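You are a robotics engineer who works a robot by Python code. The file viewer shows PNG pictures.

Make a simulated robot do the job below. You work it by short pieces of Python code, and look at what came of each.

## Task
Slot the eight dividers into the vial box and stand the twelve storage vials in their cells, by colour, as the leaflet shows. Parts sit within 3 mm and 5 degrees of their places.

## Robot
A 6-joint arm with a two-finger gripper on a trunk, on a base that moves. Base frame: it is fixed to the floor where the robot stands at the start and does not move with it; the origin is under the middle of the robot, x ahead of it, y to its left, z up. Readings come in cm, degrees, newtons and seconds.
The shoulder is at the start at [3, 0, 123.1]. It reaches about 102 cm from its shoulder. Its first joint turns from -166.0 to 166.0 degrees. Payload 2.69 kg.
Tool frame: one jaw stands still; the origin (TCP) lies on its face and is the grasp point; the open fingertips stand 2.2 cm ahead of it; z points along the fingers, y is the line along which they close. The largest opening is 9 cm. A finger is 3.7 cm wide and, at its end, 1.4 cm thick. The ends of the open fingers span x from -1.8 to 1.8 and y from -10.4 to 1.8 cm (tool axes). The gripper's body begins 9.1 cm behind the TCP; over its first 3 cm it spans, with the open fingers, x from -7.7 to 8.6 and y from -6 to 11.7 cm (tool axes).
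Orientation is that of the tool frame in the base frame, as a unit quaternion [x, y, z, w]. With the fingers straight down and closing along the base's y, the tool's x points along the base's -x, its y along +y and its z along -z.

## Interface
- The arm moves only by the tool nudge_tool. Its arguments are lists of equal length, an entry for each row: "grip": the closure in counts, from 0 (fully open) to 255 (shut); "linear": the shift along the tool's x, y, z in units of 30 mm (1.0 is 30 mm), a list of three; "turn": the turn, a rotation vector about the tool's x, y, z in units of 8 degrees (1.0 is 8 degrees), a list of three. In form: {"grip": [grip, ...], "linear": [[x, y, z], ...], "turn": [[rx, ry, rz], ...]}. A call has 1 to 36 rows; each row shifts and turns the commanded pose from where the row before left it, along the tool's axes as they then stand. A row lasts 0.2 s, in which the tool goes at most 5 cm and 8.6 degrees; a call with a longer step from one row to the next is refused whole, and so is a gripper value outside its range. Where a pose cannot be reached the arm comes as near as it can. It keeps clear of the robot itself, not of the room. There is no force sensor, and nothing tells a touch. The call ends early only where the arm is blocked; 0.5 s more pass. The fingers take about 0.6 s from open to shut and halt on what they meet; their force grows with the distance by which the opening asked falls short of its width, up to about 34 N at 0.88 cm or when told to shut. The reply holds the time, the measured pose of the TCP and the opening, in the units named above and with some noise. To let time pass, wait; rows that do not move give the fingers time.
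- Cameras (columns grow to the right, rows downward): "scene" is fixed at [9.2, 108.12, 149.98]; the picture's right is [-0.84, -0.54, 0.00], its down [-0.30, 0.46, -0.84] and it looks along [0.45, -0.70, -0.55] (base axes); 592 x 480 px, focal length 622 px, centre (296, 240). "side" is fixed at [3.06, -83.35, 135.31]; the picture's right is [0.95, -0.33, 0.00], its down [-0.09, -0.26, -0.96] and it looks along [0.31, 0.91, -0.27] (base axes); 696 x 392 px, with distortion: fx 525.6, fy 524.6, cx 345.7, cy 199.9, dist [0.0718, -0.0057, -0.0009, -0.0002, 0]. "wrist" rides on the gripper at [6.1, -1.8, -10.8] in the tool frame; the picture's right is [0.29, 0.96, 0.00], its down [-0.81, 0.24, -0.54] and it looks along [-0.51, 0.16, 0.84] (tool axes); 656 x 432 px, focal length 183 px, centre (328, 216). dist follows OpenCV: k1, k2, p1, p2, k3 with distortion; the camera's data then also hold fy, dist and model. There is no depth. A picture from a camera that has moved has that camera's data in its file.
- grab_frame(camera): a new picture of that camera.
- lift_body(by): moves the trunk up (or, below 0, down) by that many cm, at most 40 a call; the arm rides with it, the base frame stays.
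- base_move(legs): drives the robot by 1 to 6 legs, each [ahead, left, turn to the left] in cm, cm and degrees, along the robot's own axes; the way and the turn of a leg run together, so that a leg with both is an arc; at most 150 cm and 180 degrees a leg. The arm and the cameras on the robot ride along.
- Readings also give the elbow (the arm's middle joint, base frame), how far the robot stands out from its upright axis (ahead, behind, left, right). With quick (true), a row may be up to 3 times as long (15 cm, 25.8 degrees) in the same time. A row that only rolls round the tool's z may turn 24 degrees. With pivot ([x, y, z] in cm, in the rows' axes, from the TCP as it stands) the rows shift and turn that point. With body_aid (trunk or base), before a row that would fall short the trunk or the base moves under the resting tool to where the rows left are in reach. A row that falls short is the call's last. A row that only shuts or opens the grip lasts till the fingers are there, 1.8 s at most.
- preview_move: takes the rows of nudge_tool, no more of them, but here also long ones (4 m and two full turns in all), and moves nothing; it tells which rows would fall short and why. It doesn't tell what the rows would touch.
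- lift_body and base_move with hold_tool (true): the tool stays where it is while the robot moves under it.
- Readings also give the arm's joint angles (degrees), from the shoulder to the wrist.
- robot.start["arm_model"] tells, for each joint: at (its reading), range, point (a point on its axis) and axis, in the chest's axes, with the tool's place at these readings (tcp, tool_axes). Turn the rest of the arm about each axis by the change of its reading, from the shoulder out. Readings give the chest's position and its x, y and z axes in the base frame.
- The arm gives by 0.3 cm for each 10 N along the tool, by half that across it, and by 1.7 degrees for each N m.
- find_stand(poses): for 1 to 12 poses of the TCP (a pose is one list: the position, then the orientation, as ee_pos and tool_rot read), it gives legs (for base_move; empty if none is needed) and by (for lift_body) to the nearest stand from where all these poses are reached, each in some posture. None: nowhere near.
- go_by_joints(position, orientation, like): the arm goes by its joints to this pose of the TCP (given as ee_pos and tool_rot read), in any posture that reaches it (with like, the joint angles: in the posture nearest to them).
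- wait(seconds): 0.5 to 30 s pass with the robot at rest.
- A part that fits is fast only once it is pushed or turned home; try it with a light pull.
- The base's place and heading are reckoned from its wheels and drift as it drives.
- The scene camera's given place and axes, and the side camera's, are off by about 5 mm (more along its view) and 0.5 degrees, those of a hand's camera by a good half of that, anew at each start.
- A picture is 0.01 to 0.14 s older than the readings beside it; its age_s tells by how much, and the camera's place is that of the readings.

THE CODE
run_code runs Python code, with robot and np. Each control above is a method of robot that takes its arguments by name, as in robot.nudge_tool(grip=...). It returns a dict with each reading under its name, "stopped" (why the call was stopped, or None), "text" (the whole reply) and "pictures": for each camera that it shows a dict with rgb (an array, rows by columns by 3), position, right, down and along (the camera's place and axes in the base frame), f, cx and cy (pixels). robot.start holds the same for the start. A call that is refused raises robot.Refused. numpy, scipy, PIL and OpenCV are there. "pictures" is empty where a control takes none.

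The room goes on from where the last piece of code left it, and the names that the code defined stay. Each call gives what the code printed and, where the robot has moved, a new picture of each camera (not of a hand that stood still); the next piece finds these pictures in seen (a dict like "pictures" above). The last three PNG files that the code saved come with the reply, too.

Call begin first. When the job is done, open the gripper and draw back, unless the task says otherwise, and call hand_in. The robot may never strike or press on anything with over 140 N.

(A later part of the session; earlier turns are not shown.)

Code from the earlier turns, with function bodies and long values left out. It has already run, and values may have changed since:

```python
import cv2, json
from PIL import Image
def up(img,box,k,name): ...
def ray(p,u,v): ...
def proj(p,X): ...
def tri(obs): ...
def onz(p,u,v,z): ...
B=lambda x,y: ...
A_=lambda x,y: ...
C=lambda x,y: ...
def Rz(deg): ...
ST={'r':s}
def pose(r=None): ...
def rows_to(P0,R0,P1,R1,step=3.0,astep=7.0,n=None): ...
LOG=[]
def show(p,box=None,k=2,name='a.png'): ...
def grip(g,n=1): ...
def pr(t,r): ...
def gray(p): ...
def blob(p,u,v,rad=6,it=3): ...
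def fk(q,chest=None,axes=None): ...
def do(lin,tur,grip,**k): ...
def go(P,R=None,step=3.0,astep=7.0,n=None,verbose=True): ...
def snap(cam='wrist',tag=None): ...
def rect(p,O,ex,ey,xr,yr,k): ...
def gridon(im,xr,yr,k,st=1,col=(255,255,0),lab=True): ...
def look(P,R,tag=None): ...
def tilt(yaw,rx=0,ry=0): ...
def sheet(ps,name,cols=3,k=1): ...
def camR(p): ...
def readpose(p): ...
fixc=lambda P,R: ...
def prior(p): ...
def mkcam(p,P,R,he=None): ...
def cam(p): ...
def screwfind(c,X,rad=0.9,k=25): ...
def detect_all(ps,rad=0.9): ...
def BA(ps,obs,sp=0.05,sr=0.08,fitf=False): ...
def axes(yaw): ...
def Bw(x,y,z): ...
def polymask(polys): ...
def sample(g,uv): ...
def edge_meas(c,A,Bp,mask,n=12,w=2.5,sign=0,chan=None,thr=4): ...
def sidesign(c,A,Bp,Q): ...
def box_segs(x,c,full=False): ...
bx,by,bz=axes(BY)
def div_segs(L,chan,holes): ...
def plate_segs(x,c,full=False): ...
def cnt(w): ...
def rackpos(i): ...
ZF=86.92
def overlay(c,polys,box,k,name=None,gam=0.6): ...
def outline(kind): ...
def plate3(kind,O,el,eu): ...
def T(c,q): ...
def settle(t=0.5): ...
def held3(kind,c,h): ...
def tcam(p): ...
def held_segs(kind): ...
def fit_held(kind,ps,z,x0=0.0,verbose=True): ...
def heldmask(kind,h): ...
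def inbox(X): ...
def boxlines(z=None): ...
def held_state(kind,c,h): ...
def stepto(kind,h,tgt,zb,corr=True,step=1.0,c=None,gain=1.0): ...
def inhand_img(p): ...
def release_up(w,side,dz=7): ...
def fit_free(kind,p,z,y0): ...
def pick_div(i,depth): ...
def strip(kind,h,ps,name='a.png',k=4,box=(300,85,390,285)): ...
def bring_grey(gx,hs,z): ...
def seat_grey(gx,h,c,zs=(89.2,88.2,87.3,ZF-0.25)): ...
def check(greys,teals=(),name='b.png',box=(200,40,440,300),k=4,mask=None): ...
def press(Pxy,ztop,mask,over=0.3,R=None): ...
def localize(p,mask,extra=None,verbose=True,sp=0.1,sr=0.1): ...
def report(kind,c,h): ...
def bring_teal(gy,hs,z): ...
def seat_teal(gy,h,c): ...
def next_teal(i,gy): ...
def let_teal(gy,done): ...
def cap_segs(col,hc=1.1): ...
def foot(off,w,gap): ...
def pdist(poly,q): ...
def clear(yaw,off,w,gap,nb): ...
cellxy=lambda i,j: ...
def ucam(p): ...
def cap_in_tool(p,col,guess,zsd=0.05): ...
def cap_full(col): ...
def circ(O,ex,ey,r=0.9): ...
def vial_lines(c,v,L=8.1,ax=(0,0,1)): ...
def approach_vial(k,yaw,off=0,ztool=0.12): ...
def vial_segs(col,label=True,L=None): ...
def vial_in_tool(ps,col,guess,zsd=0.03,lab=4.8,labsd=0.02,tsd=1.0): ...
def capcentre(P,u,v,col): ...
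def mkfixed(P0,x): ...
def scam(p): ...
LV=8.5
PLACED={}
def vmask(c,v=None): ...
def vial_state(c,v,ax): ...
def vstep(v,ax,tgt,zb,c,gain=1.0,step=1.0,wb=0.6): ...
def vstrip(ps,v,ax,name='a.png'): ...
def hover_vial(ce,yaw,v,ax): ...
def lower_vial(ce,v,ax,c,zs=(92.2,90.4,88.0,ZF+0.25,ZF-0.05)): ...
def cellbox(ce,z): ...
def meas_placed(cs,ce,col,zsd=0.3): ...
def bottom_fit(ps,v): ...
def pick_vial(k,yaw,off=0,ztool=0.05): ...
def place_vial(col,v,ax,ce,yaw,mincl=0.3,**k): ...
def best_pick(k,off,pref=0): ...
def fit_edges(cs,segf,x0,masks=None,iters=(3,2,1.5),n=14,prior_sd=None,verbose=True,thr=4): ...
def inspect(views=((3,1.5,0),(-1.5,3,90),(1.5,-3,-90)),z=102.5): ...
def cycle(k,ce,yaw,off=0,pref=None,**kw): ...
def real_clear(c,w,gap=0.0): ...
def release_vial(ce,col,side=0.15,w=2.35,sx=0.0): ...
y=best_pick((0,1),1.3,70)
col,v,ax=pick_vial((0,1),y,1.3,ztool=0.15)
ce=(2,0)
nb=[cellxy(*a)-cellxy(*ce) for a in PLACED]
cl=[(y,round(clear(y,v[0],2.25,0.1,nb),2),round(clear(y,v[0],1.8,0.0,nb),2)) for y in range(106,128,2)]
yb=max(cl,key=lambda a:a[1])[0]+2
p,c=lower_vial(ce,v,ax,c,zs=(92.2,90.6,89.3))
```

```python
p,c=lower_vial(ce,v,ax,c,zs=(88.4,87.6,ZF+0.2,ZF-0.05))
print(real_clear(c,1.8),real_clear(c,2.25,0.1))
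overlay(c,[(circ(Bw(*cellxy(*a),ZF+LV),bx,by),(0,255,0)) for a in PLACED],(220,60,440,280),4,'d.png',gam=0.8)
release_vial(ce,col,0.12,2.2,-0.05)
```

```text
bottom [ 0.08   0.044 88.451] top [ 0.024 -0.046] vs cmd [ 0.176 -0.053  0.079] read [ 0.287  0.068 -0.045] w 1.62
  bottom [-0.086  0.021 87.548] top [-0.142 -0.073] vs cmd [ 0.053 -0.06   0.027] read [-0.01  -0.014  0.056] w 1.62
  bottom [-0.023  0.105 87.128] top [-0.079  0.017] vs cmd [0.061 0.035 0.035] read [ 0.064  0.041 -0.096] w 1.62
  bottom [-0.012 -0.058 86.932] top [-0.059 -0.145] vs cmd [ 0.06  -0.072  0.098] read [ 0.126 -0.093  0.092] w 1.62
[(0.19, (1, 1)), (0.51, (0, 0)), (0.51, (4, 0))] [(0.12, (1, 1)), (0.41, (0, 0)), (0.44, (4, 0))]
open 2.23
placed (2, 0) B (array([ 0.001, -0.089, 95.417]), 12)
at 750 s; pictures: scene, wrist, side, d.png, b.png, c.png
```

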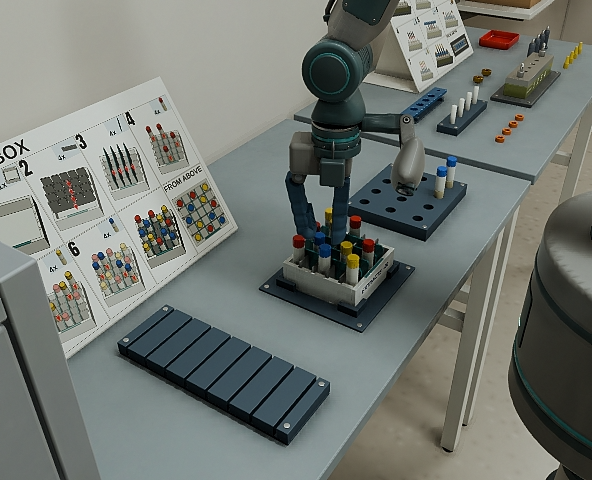

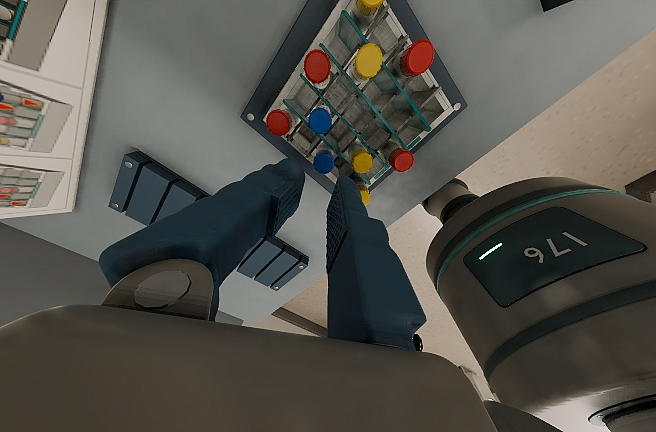

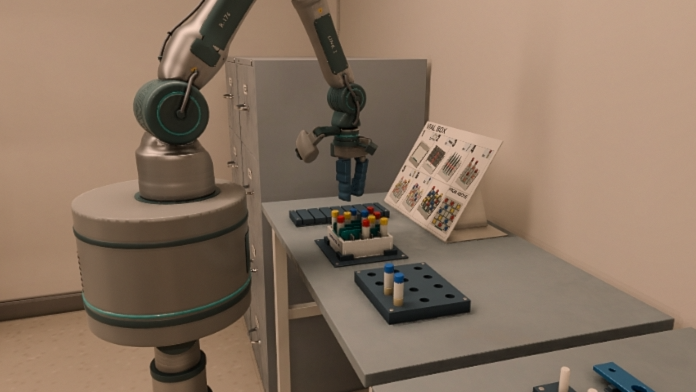

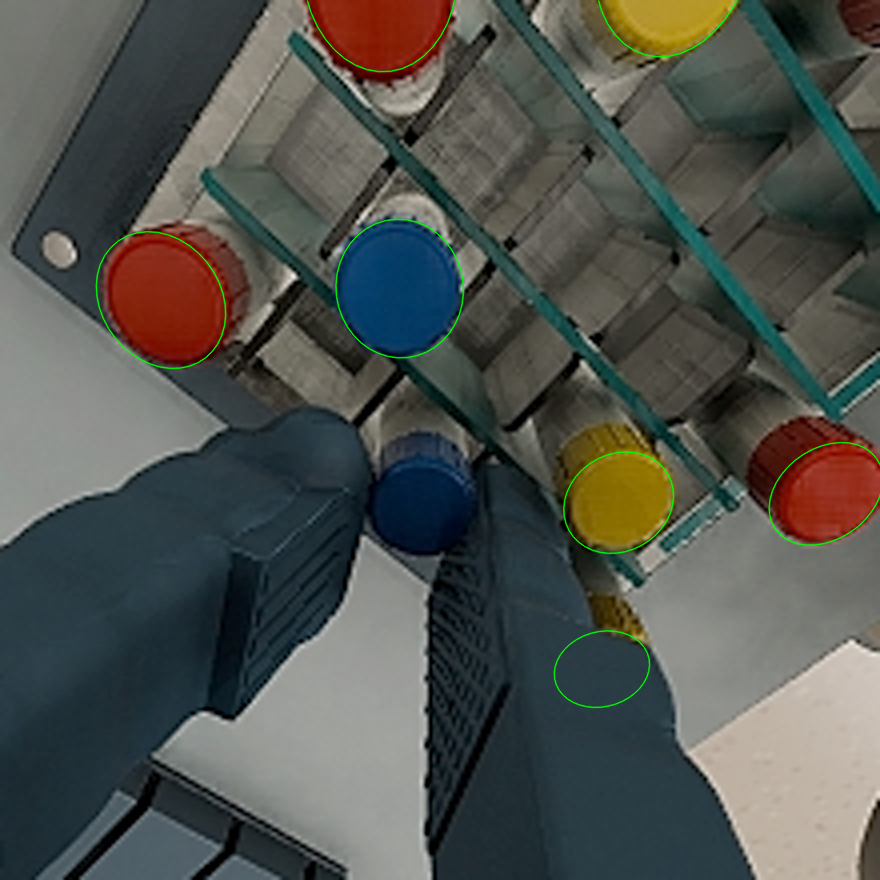

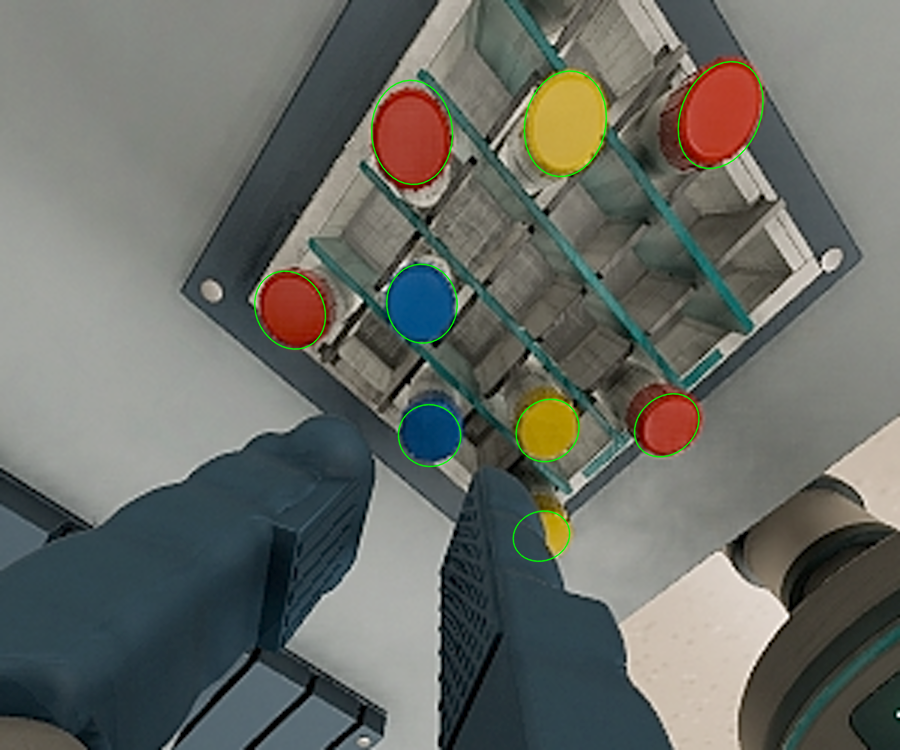

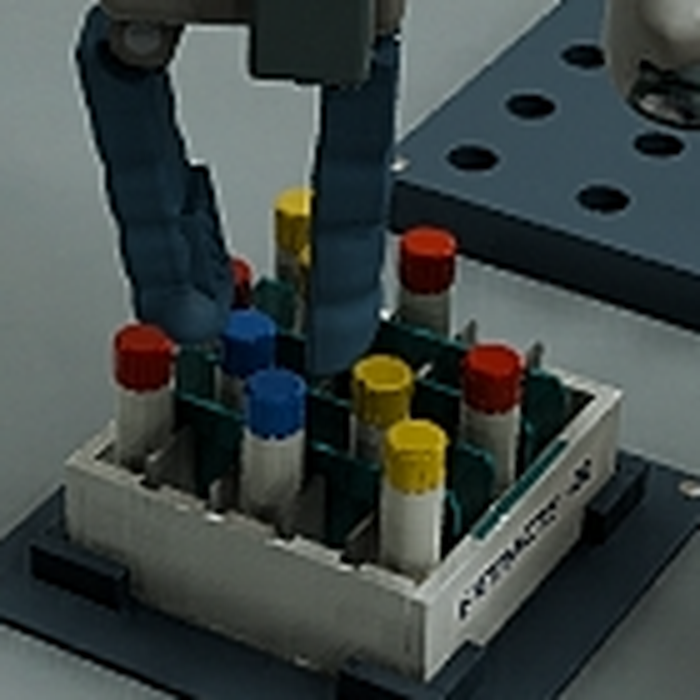

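```python
go(ST['P']*[1,1,0]+[0,0,103],verbose=False);go(Bw(-2,-12,103),30,verbose=False)
cycle((0,2),(1,3),-45,0.0,pref=-45)
```

```text
pick yaw -60
pick (0, 2) B clearance 1.05
above [-0.061 -1.306  3.112] 0.9065852387914779 10 0.10705754351785035
around [ 0.028 -1.032  0.068] 0.8423706660743572 10 0.13312753600281946
fit [ 0.    -1.019  0.085] [array([-0.017,  4.743]), 22, 0.2]
held [-0.076 -0.875  0.032] [ 0.001 -0.002  1.   ] [array([-0.013,  4.751]), 66, 0.311] bottom offset [-0.005 -0.082] 34 w 1.67
place (1, 3) clearance 0.88
  bottom [ 0.038  0.037 93.332] top [0.096 0.096] vs cmd [ 0.028 -0.11   0.142] read [ 0.157 -0.001  0.198] w 1.67
  bottom [ 0.033 -0.004 92.154] top [0.092 0.055] vs cmd [ 0.051 -0.124  0.096] read [ 0.126 -0.004 -0.04 ] w 1.67
  bottom [ 0.059  0.108 90.37 ] top [0.118 0.168] vs cmd [ 0.104 -0.01   0.066] read [ 0.131 -0.071  0.005] w 1.67
  bottom [-0.03   0.004 87.913] top [0.023 0.066] vs cmd [ 0.049 -0.04  -0.021] read [0.093 0.098 0.145] w 1.67
  bottom [ 0.032 -0.042 87.141] top [0.093 0.017] vs cmd [ 0.106 -0.082 -0.05 ] read [ 0.21   0.016 -0.042] w 1.67
  bottom [-0.003  0.005 86.927] top [0.055 0.058] vs cmd [ 0.093 -0.061  0.008] read [0.114 0.016 0.039] w 1.67
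open 2.36
placed (1, 3) B (array([-0.038,  0.026, 95.419]), 10)
at 784 s; pictures: scene, wrist, side, a.png, b.png, c.png
```

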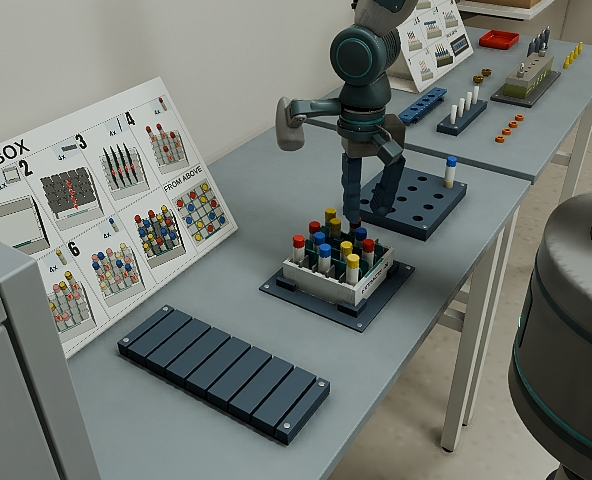

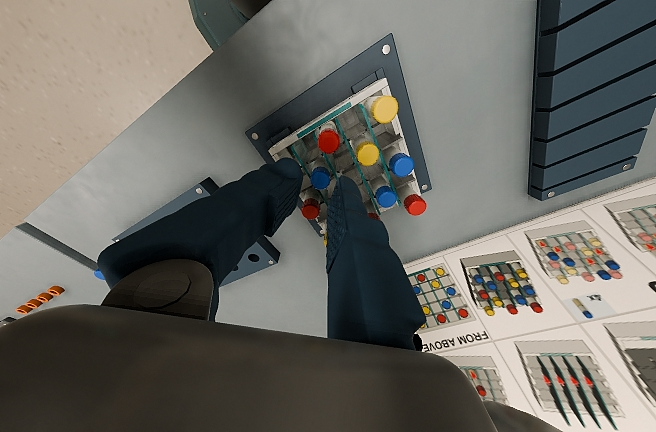

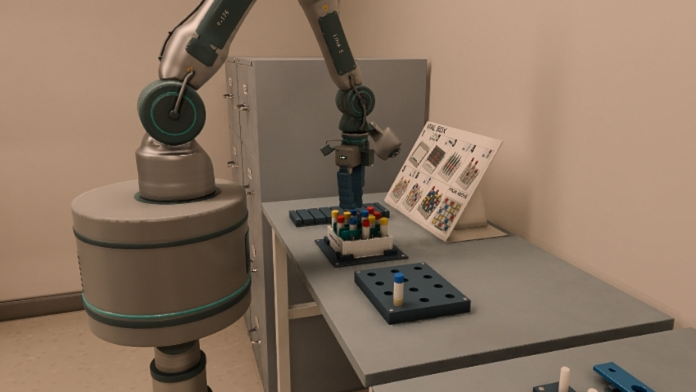

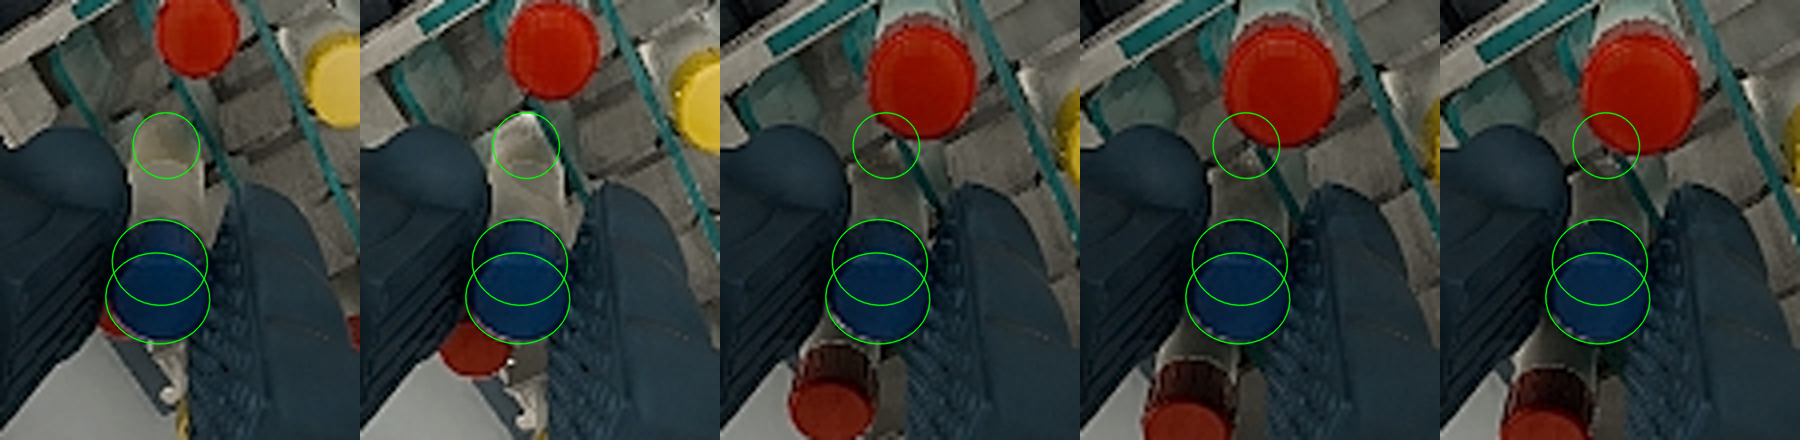

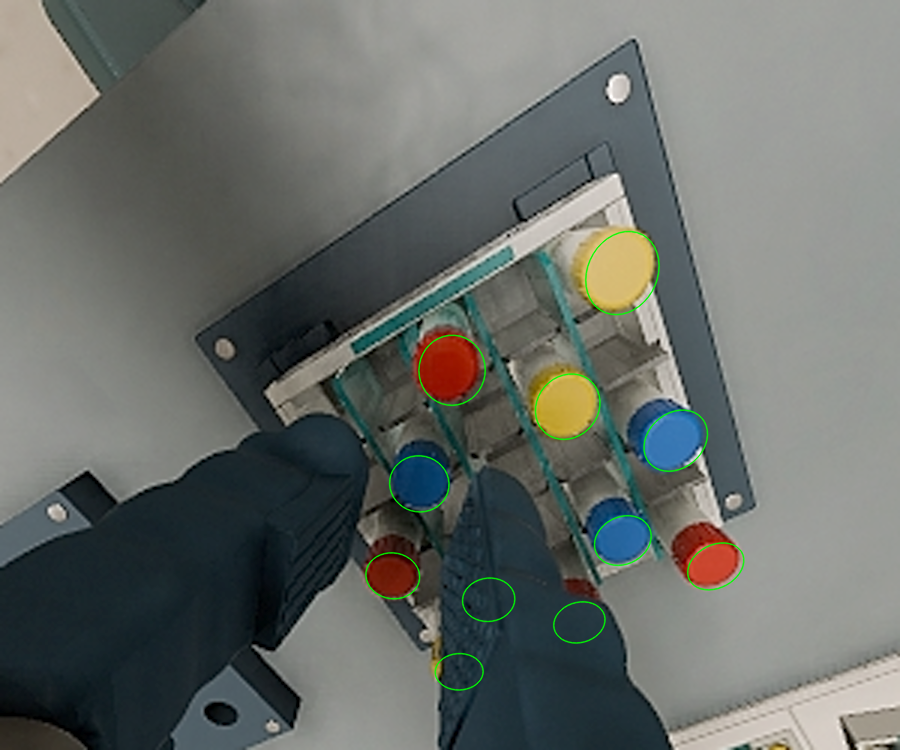

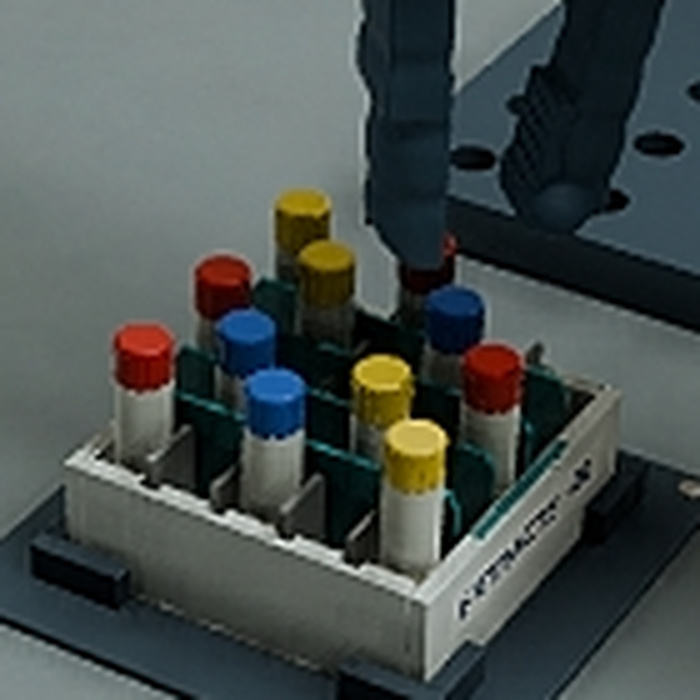

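```python
cycle((0,3),(0,4),-125,0.5,pref=-90)
```

```text
pick yaw -90
pick (0, 3) B clearance 9
above [ 0.374 -1.52   2.983] 0.8881705658317643 10 0.10240255707468277
around [ 0.516 -1.061  0.132] 0.836117234103468 10 0.10675619884204757
fit [ 0.515 -1.03   0.139] [array([-0.011,  4.745]), 22, 0.151]
held [ 0.538 -0.865  0.096] [0.002 0.002 1.   ] [array([-0.008,  4.75 ]), 62, 0.174] bottom offset [-0.054  0.002] 34 w 1.67
place (0, 4) clearance 1.17
  bottom [-0.046 -0.069 93.288] top [-0.027 -0.022] vs cmd [0.168 0.003 0.026] read [ 0.179 -0.008 -0.038] w 1.67
  bottom [ 0.046 -0.057 92.243] top [0.065 0.002] vs cmd [ 0.235 -0.011  0.071] read [ 0.333 -0.075 -0.031] w 1.67
  bottom [-0.006 -0.004 90.389] top [0.008 0.04 ] vs cmd [ 0.205 -0.002  0.058] read [0.211 0.086 0.013] w 1.67
  bottom [ 0.023 -0.058 88.003] top [ 0.044 -0.012] vs cmd [ 0.239 -0.052  0.061] read [ 0.359 -0.033  0.101] w 1.67
  bottom [ 0.019  0.029 87.227] top [0.03  0.079] vs cmd [0.242 0.007 0.119] read [0.254 0.066 0.124] w 1.67
  bottom [-0.006 -0.013 86.859] top [0.015 0.038] vs cmd [ 0.238 -0.012  0.108] read [ 0.357  0.048 -0.039] w 1.67
open 2.37
placed (0, 4) B (array([ 0.062,  0.084, 95.423]), 9)
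at 813 s; pictures: scene, wrist, side, a.png, b.png, c.png
```

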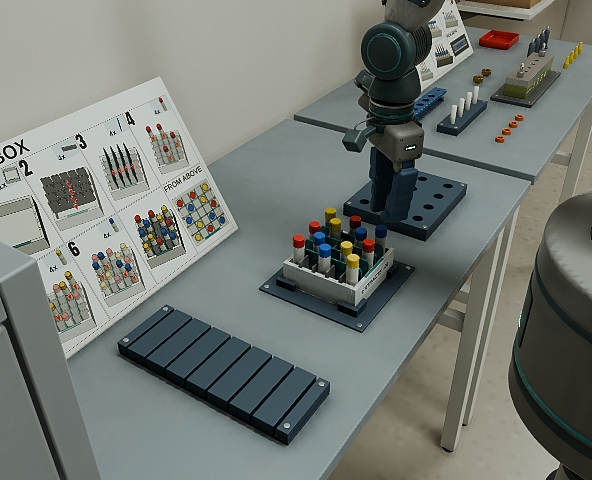

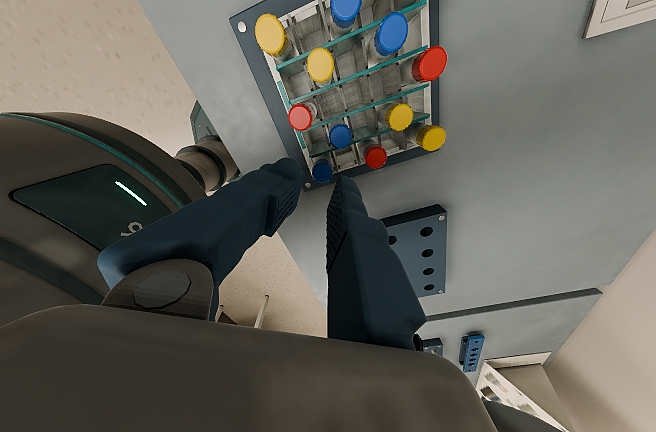

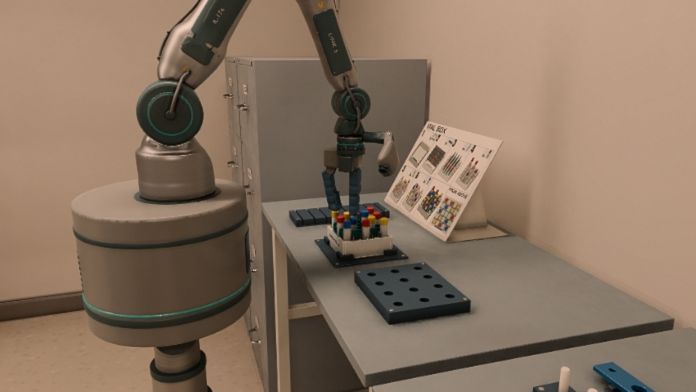

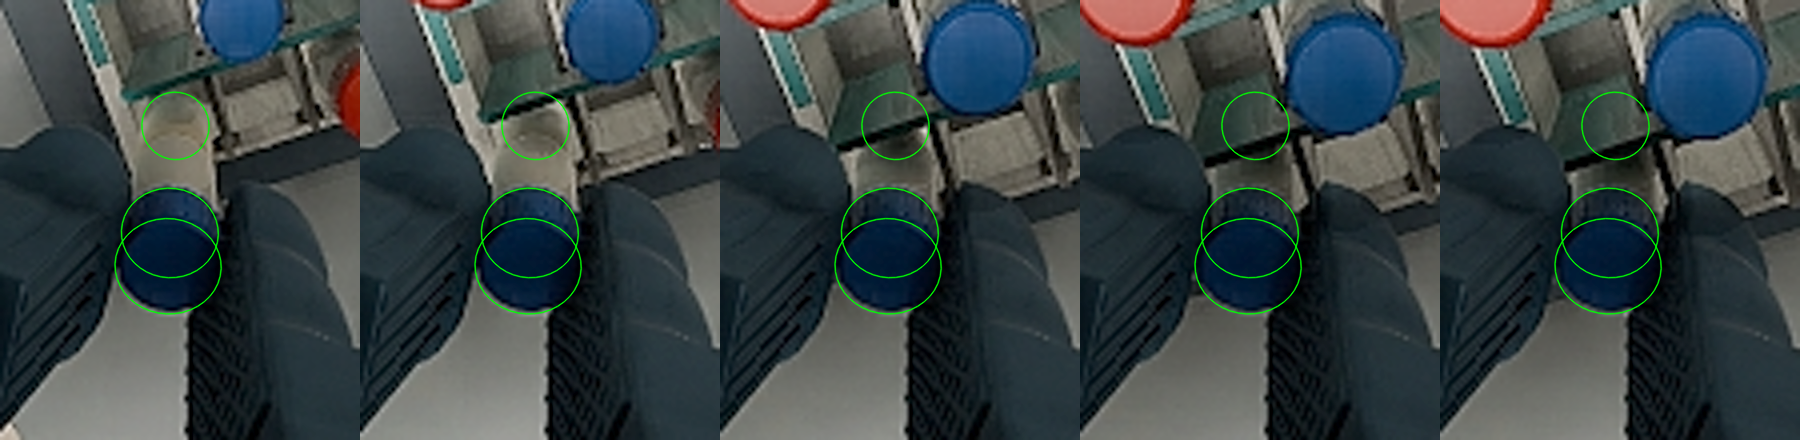

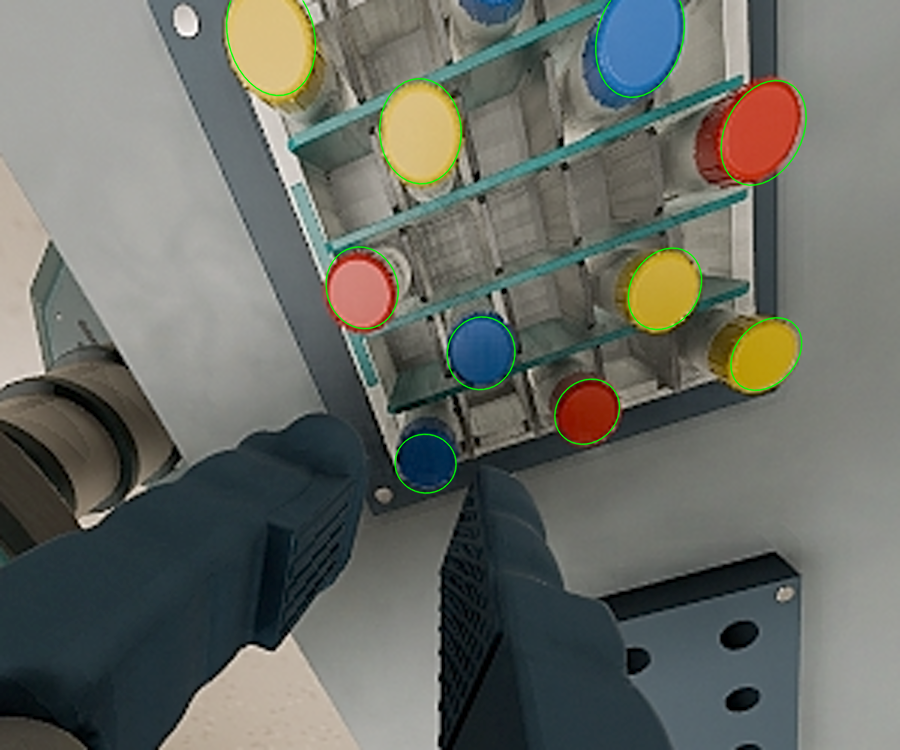

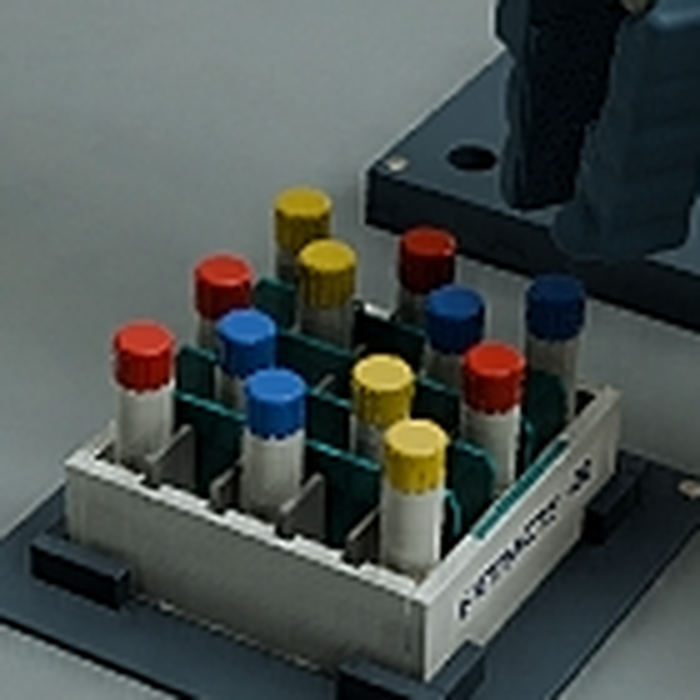

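```python
cs=inspect(views=((2,-3.5,-90),(4,2,0),(-2,4,90)),z=103.5)
# leaflet plan, rectified, beside the box from above
pl=LOG[0]['rgb'];src=np.float32([[240+625/8,185+643/8],[240+175/8,185+548/8],[240+305/8,185+155/8],[240+680/8,185+255/8]])-0.5
Hm=cv2.getPerspectiveTransform(src,np.float32([[40,40],[560,40],[560,560],[40,560]]))
L_=cv2.warpPerspective(pl,Hm,(600,600),flags=cv2.INTER_CUBIC)
top=rect(cs[1],Bw(0,0,ZF+LV),-by,-bx,(-7.5,7.5),(-7.5,7.5),40)
Image.fromarray(np.hstack([L_,top[:600,:600]])).save('b.png')
ims=[]
for c in (cs[0],cs[1]):
    pol=boxlines()[:1]+[(np.array([Bw(-5.5,gy,92.82),Bw(5.5,gy,92.82)]),(255,255,0)) for gy in(-3.6,-1.2,1.2,3.6)]+[(np.array([Bw(gx,-6.2,91.9),Bw(gx,6.2,91.9)]),(255,0,255)) for gx in(-3.6,-1.2,1.2,3.6)]
    ims.append(overlay(c,pol,(230,0,430,200),4.5,gam=0.8))
Image.fromarray(np.hstack(ims)).save('c.png')
```

```text
loc n 86 1 mad 0.046 corr [ 0.093 -0.061 -0.04  -0.    -0.005 -0.046  0.047 -0.052  0.017] vs cmd [ 0.092 -0.025 -0.11 ] [ 0.181  0.065 -0.01 ]
loc n 88 1 mad 0.049 corr [ 0.015 -0.016  0.057  0.002 -0.007 -0.052  0.036 -0.044  0.107] vs cmd [0.11  0.033 0.044] [-0.136  0.011 -0.324]
loc n 88 1 mad 0.075 corr [ 0.037  0.023 -0.015  0.036 -0.022 -0.081  0.032 -0.059  0.069] vs cmd [ 0.088  0.05  -0.02 ] [ 0.109 -0.222 -0.278]
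(4, 0) R (array([-0.002, -0.03 , 95.356]), 30)
(4, 2) R (array([-0.043,  0.08 , 95.456]), 29)
(2, 4) R (array([ 0.056, -0.114, 95.407]), 30)
(0, 2) R (array([-0.139, -0.092, 95.462]), 34)
(3, 3) Y (array([ 0.03 , -0.086, 95.346]), 36)
(4, 4) Y (array([-0.052, -0.072, 95.481]), 27)
(1, 1) Y (array([-0.03 , -0.043, 95.594]), 43)
(0, 0) Y (array([-0.113, -0.05 , 95.517]), 27)
(3, 1) B (array([ 0.057,  0.033, 95.361]), 38)
(2, 0) B (array([ 0.02 , -0.043, 95.292]), 39)
(1, 3) B (array([-0.035,  0.03 , 95.287]), 40)
(0, 4) B (array([ 0.065,  0.087, 95.402]), 39)
at 824 s; pictures: scene, wrist, side, a.png, b.png, c.png
```

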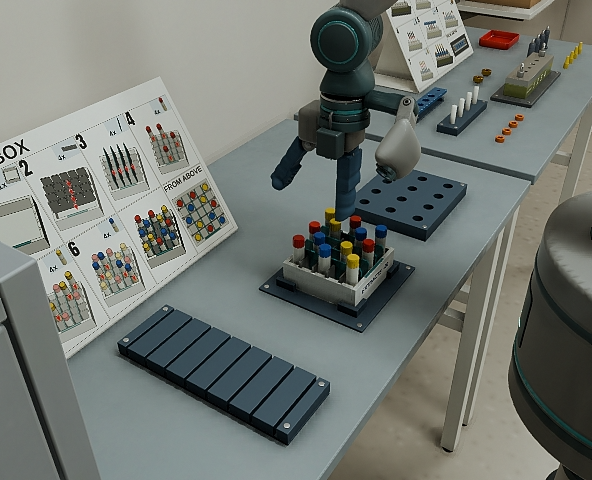

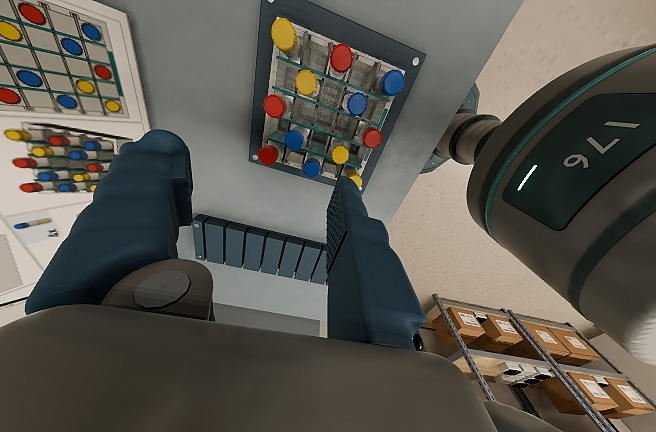

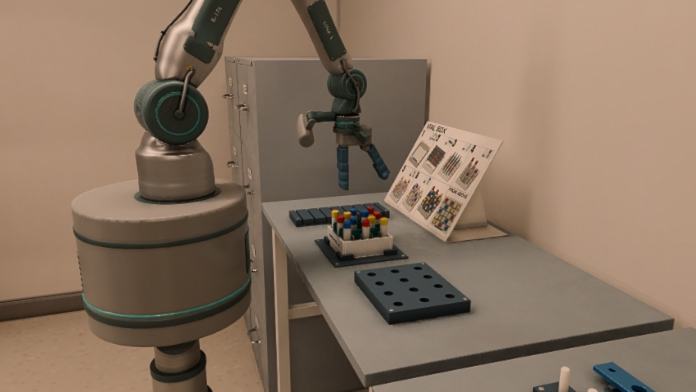

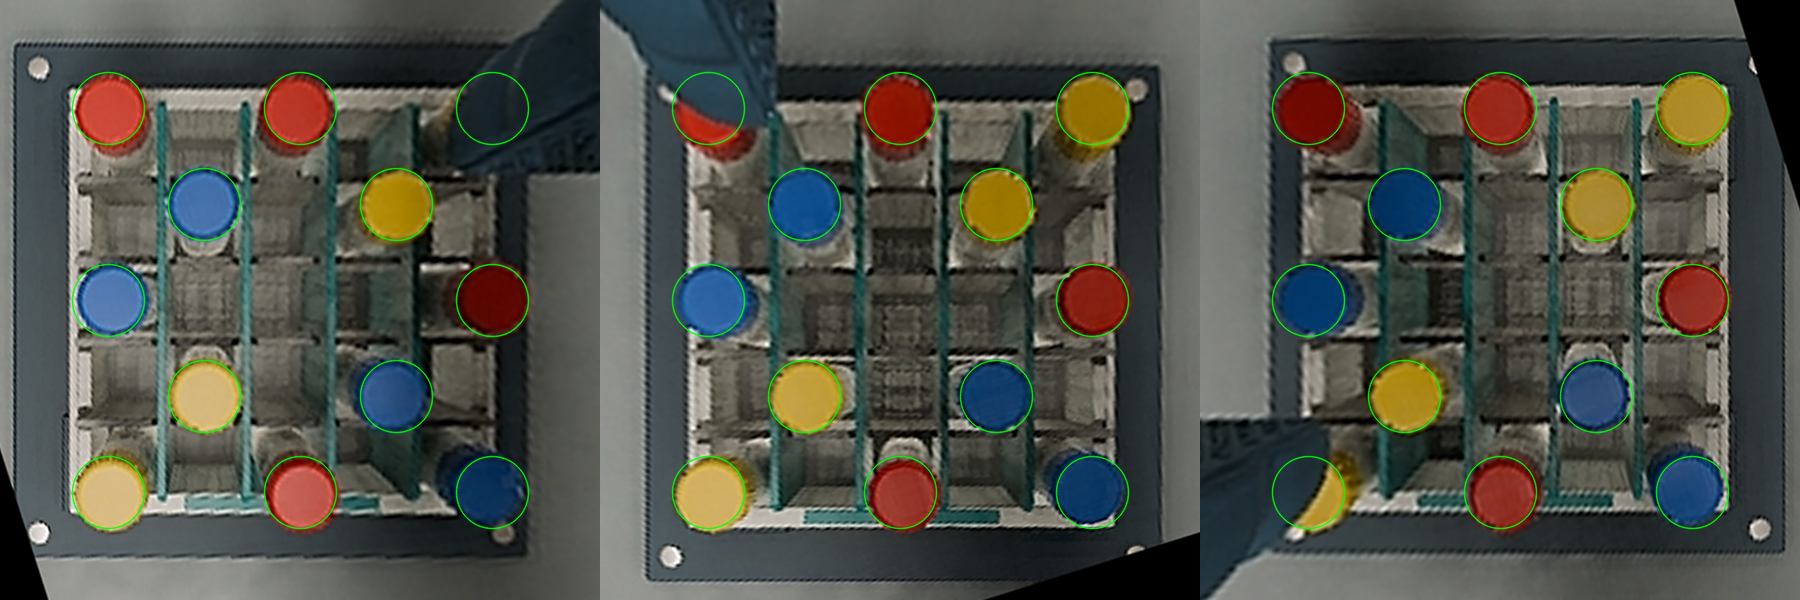

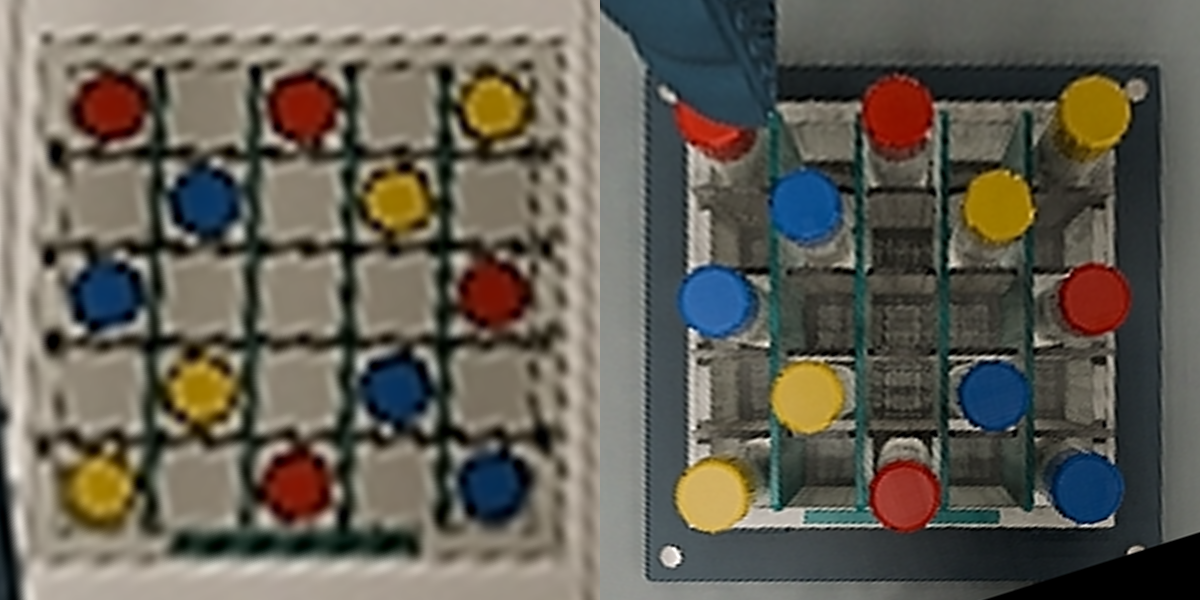

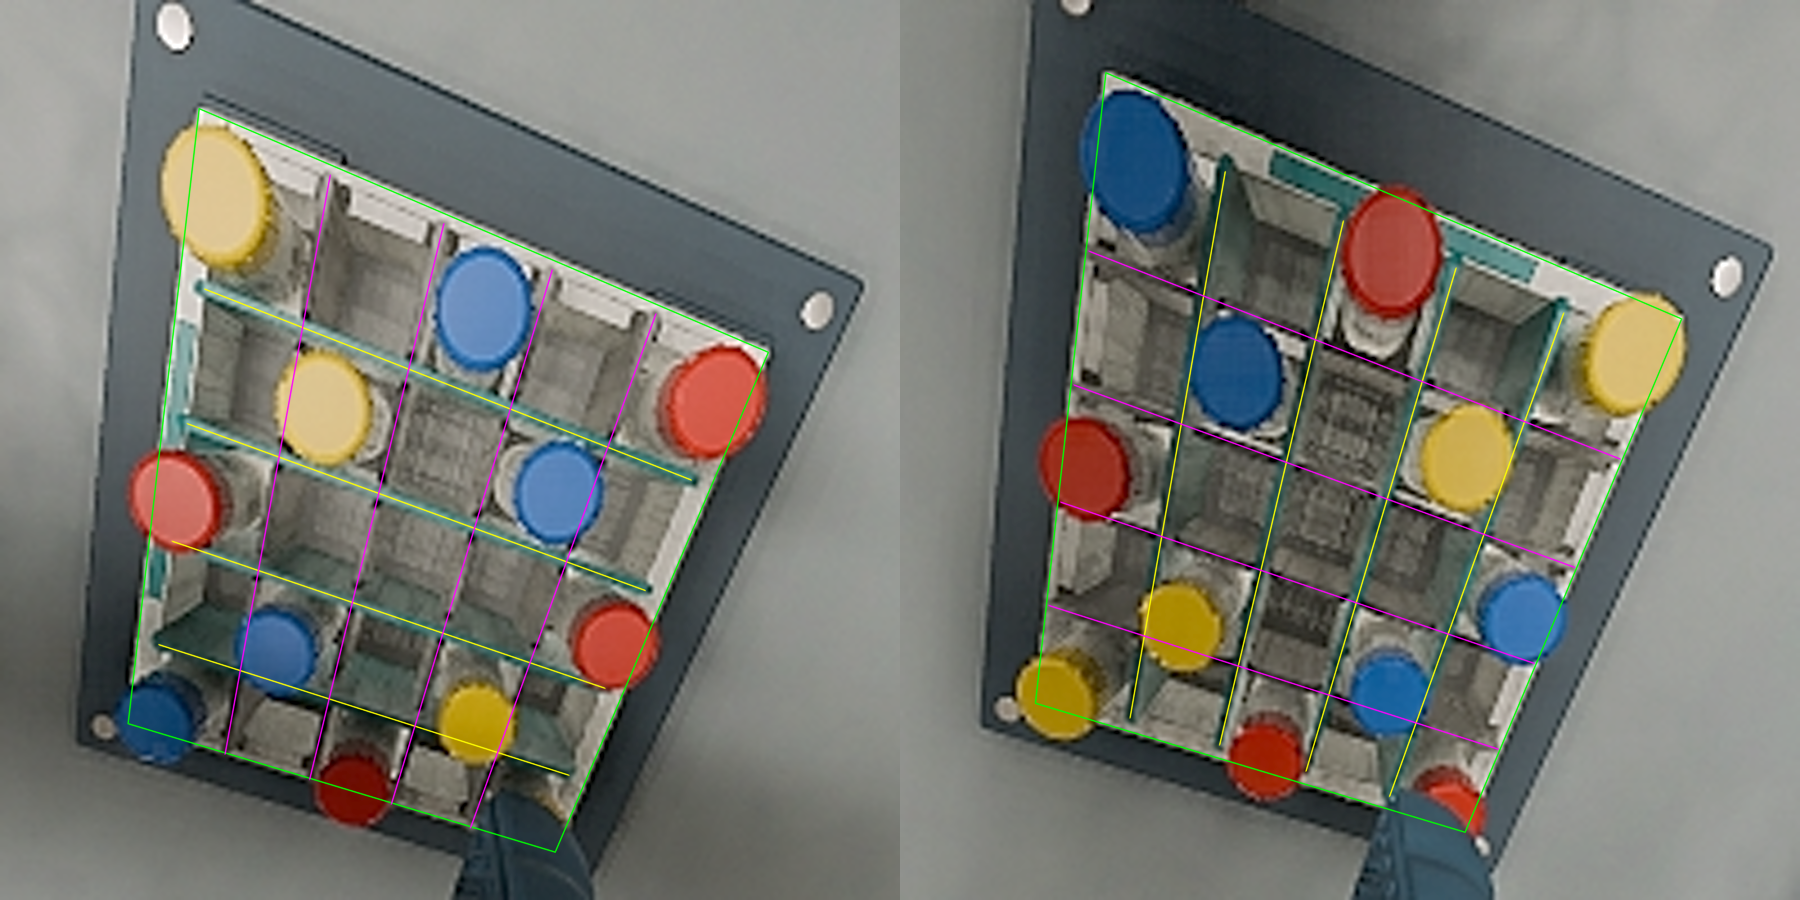

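```python
go(ST['P']+[0,0,12],verbose=False);go([38,40,120],0);settle(1.5)
print(ST['r']['width']);show(snap('scene'),(250,180,420,340),6,'c.png')
```

```text
at [ 38.  40. 120.] err [-0.04  0.01  0.05] rot err [-0.229  0.    -0.344] w 8.99 J [-14.4, -2.8, 0.0, 130.8, -0.2, 52.0, 15.1]
8.99
at 830 s; pictures: scene, wrist, side, c.png
```

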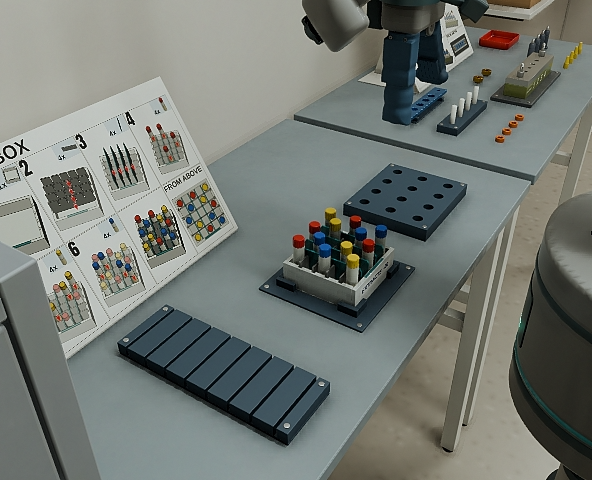

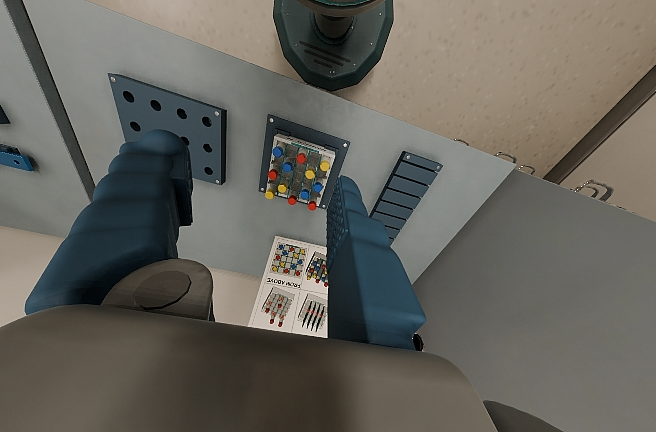

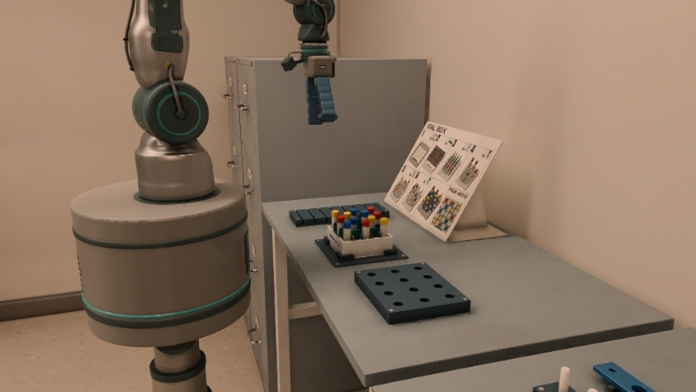

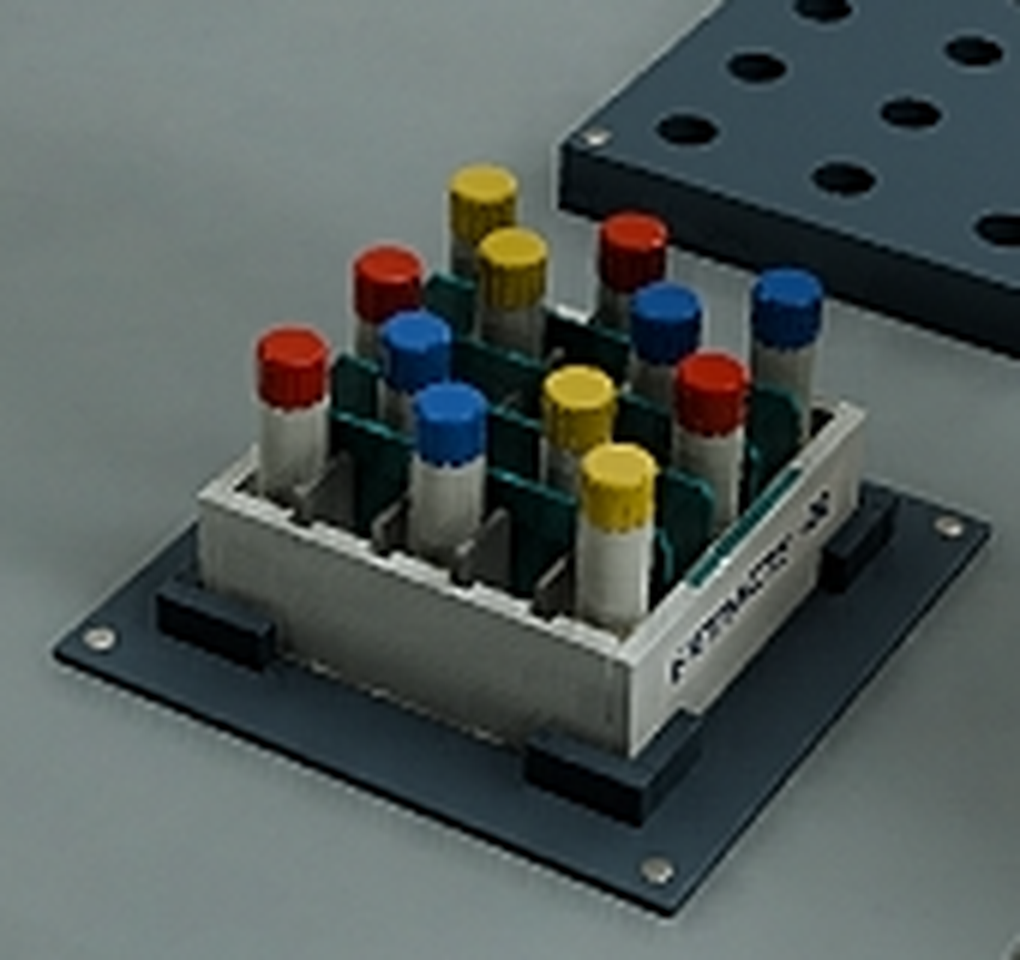

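Request:
hand_in()

```text
Handed in.
```

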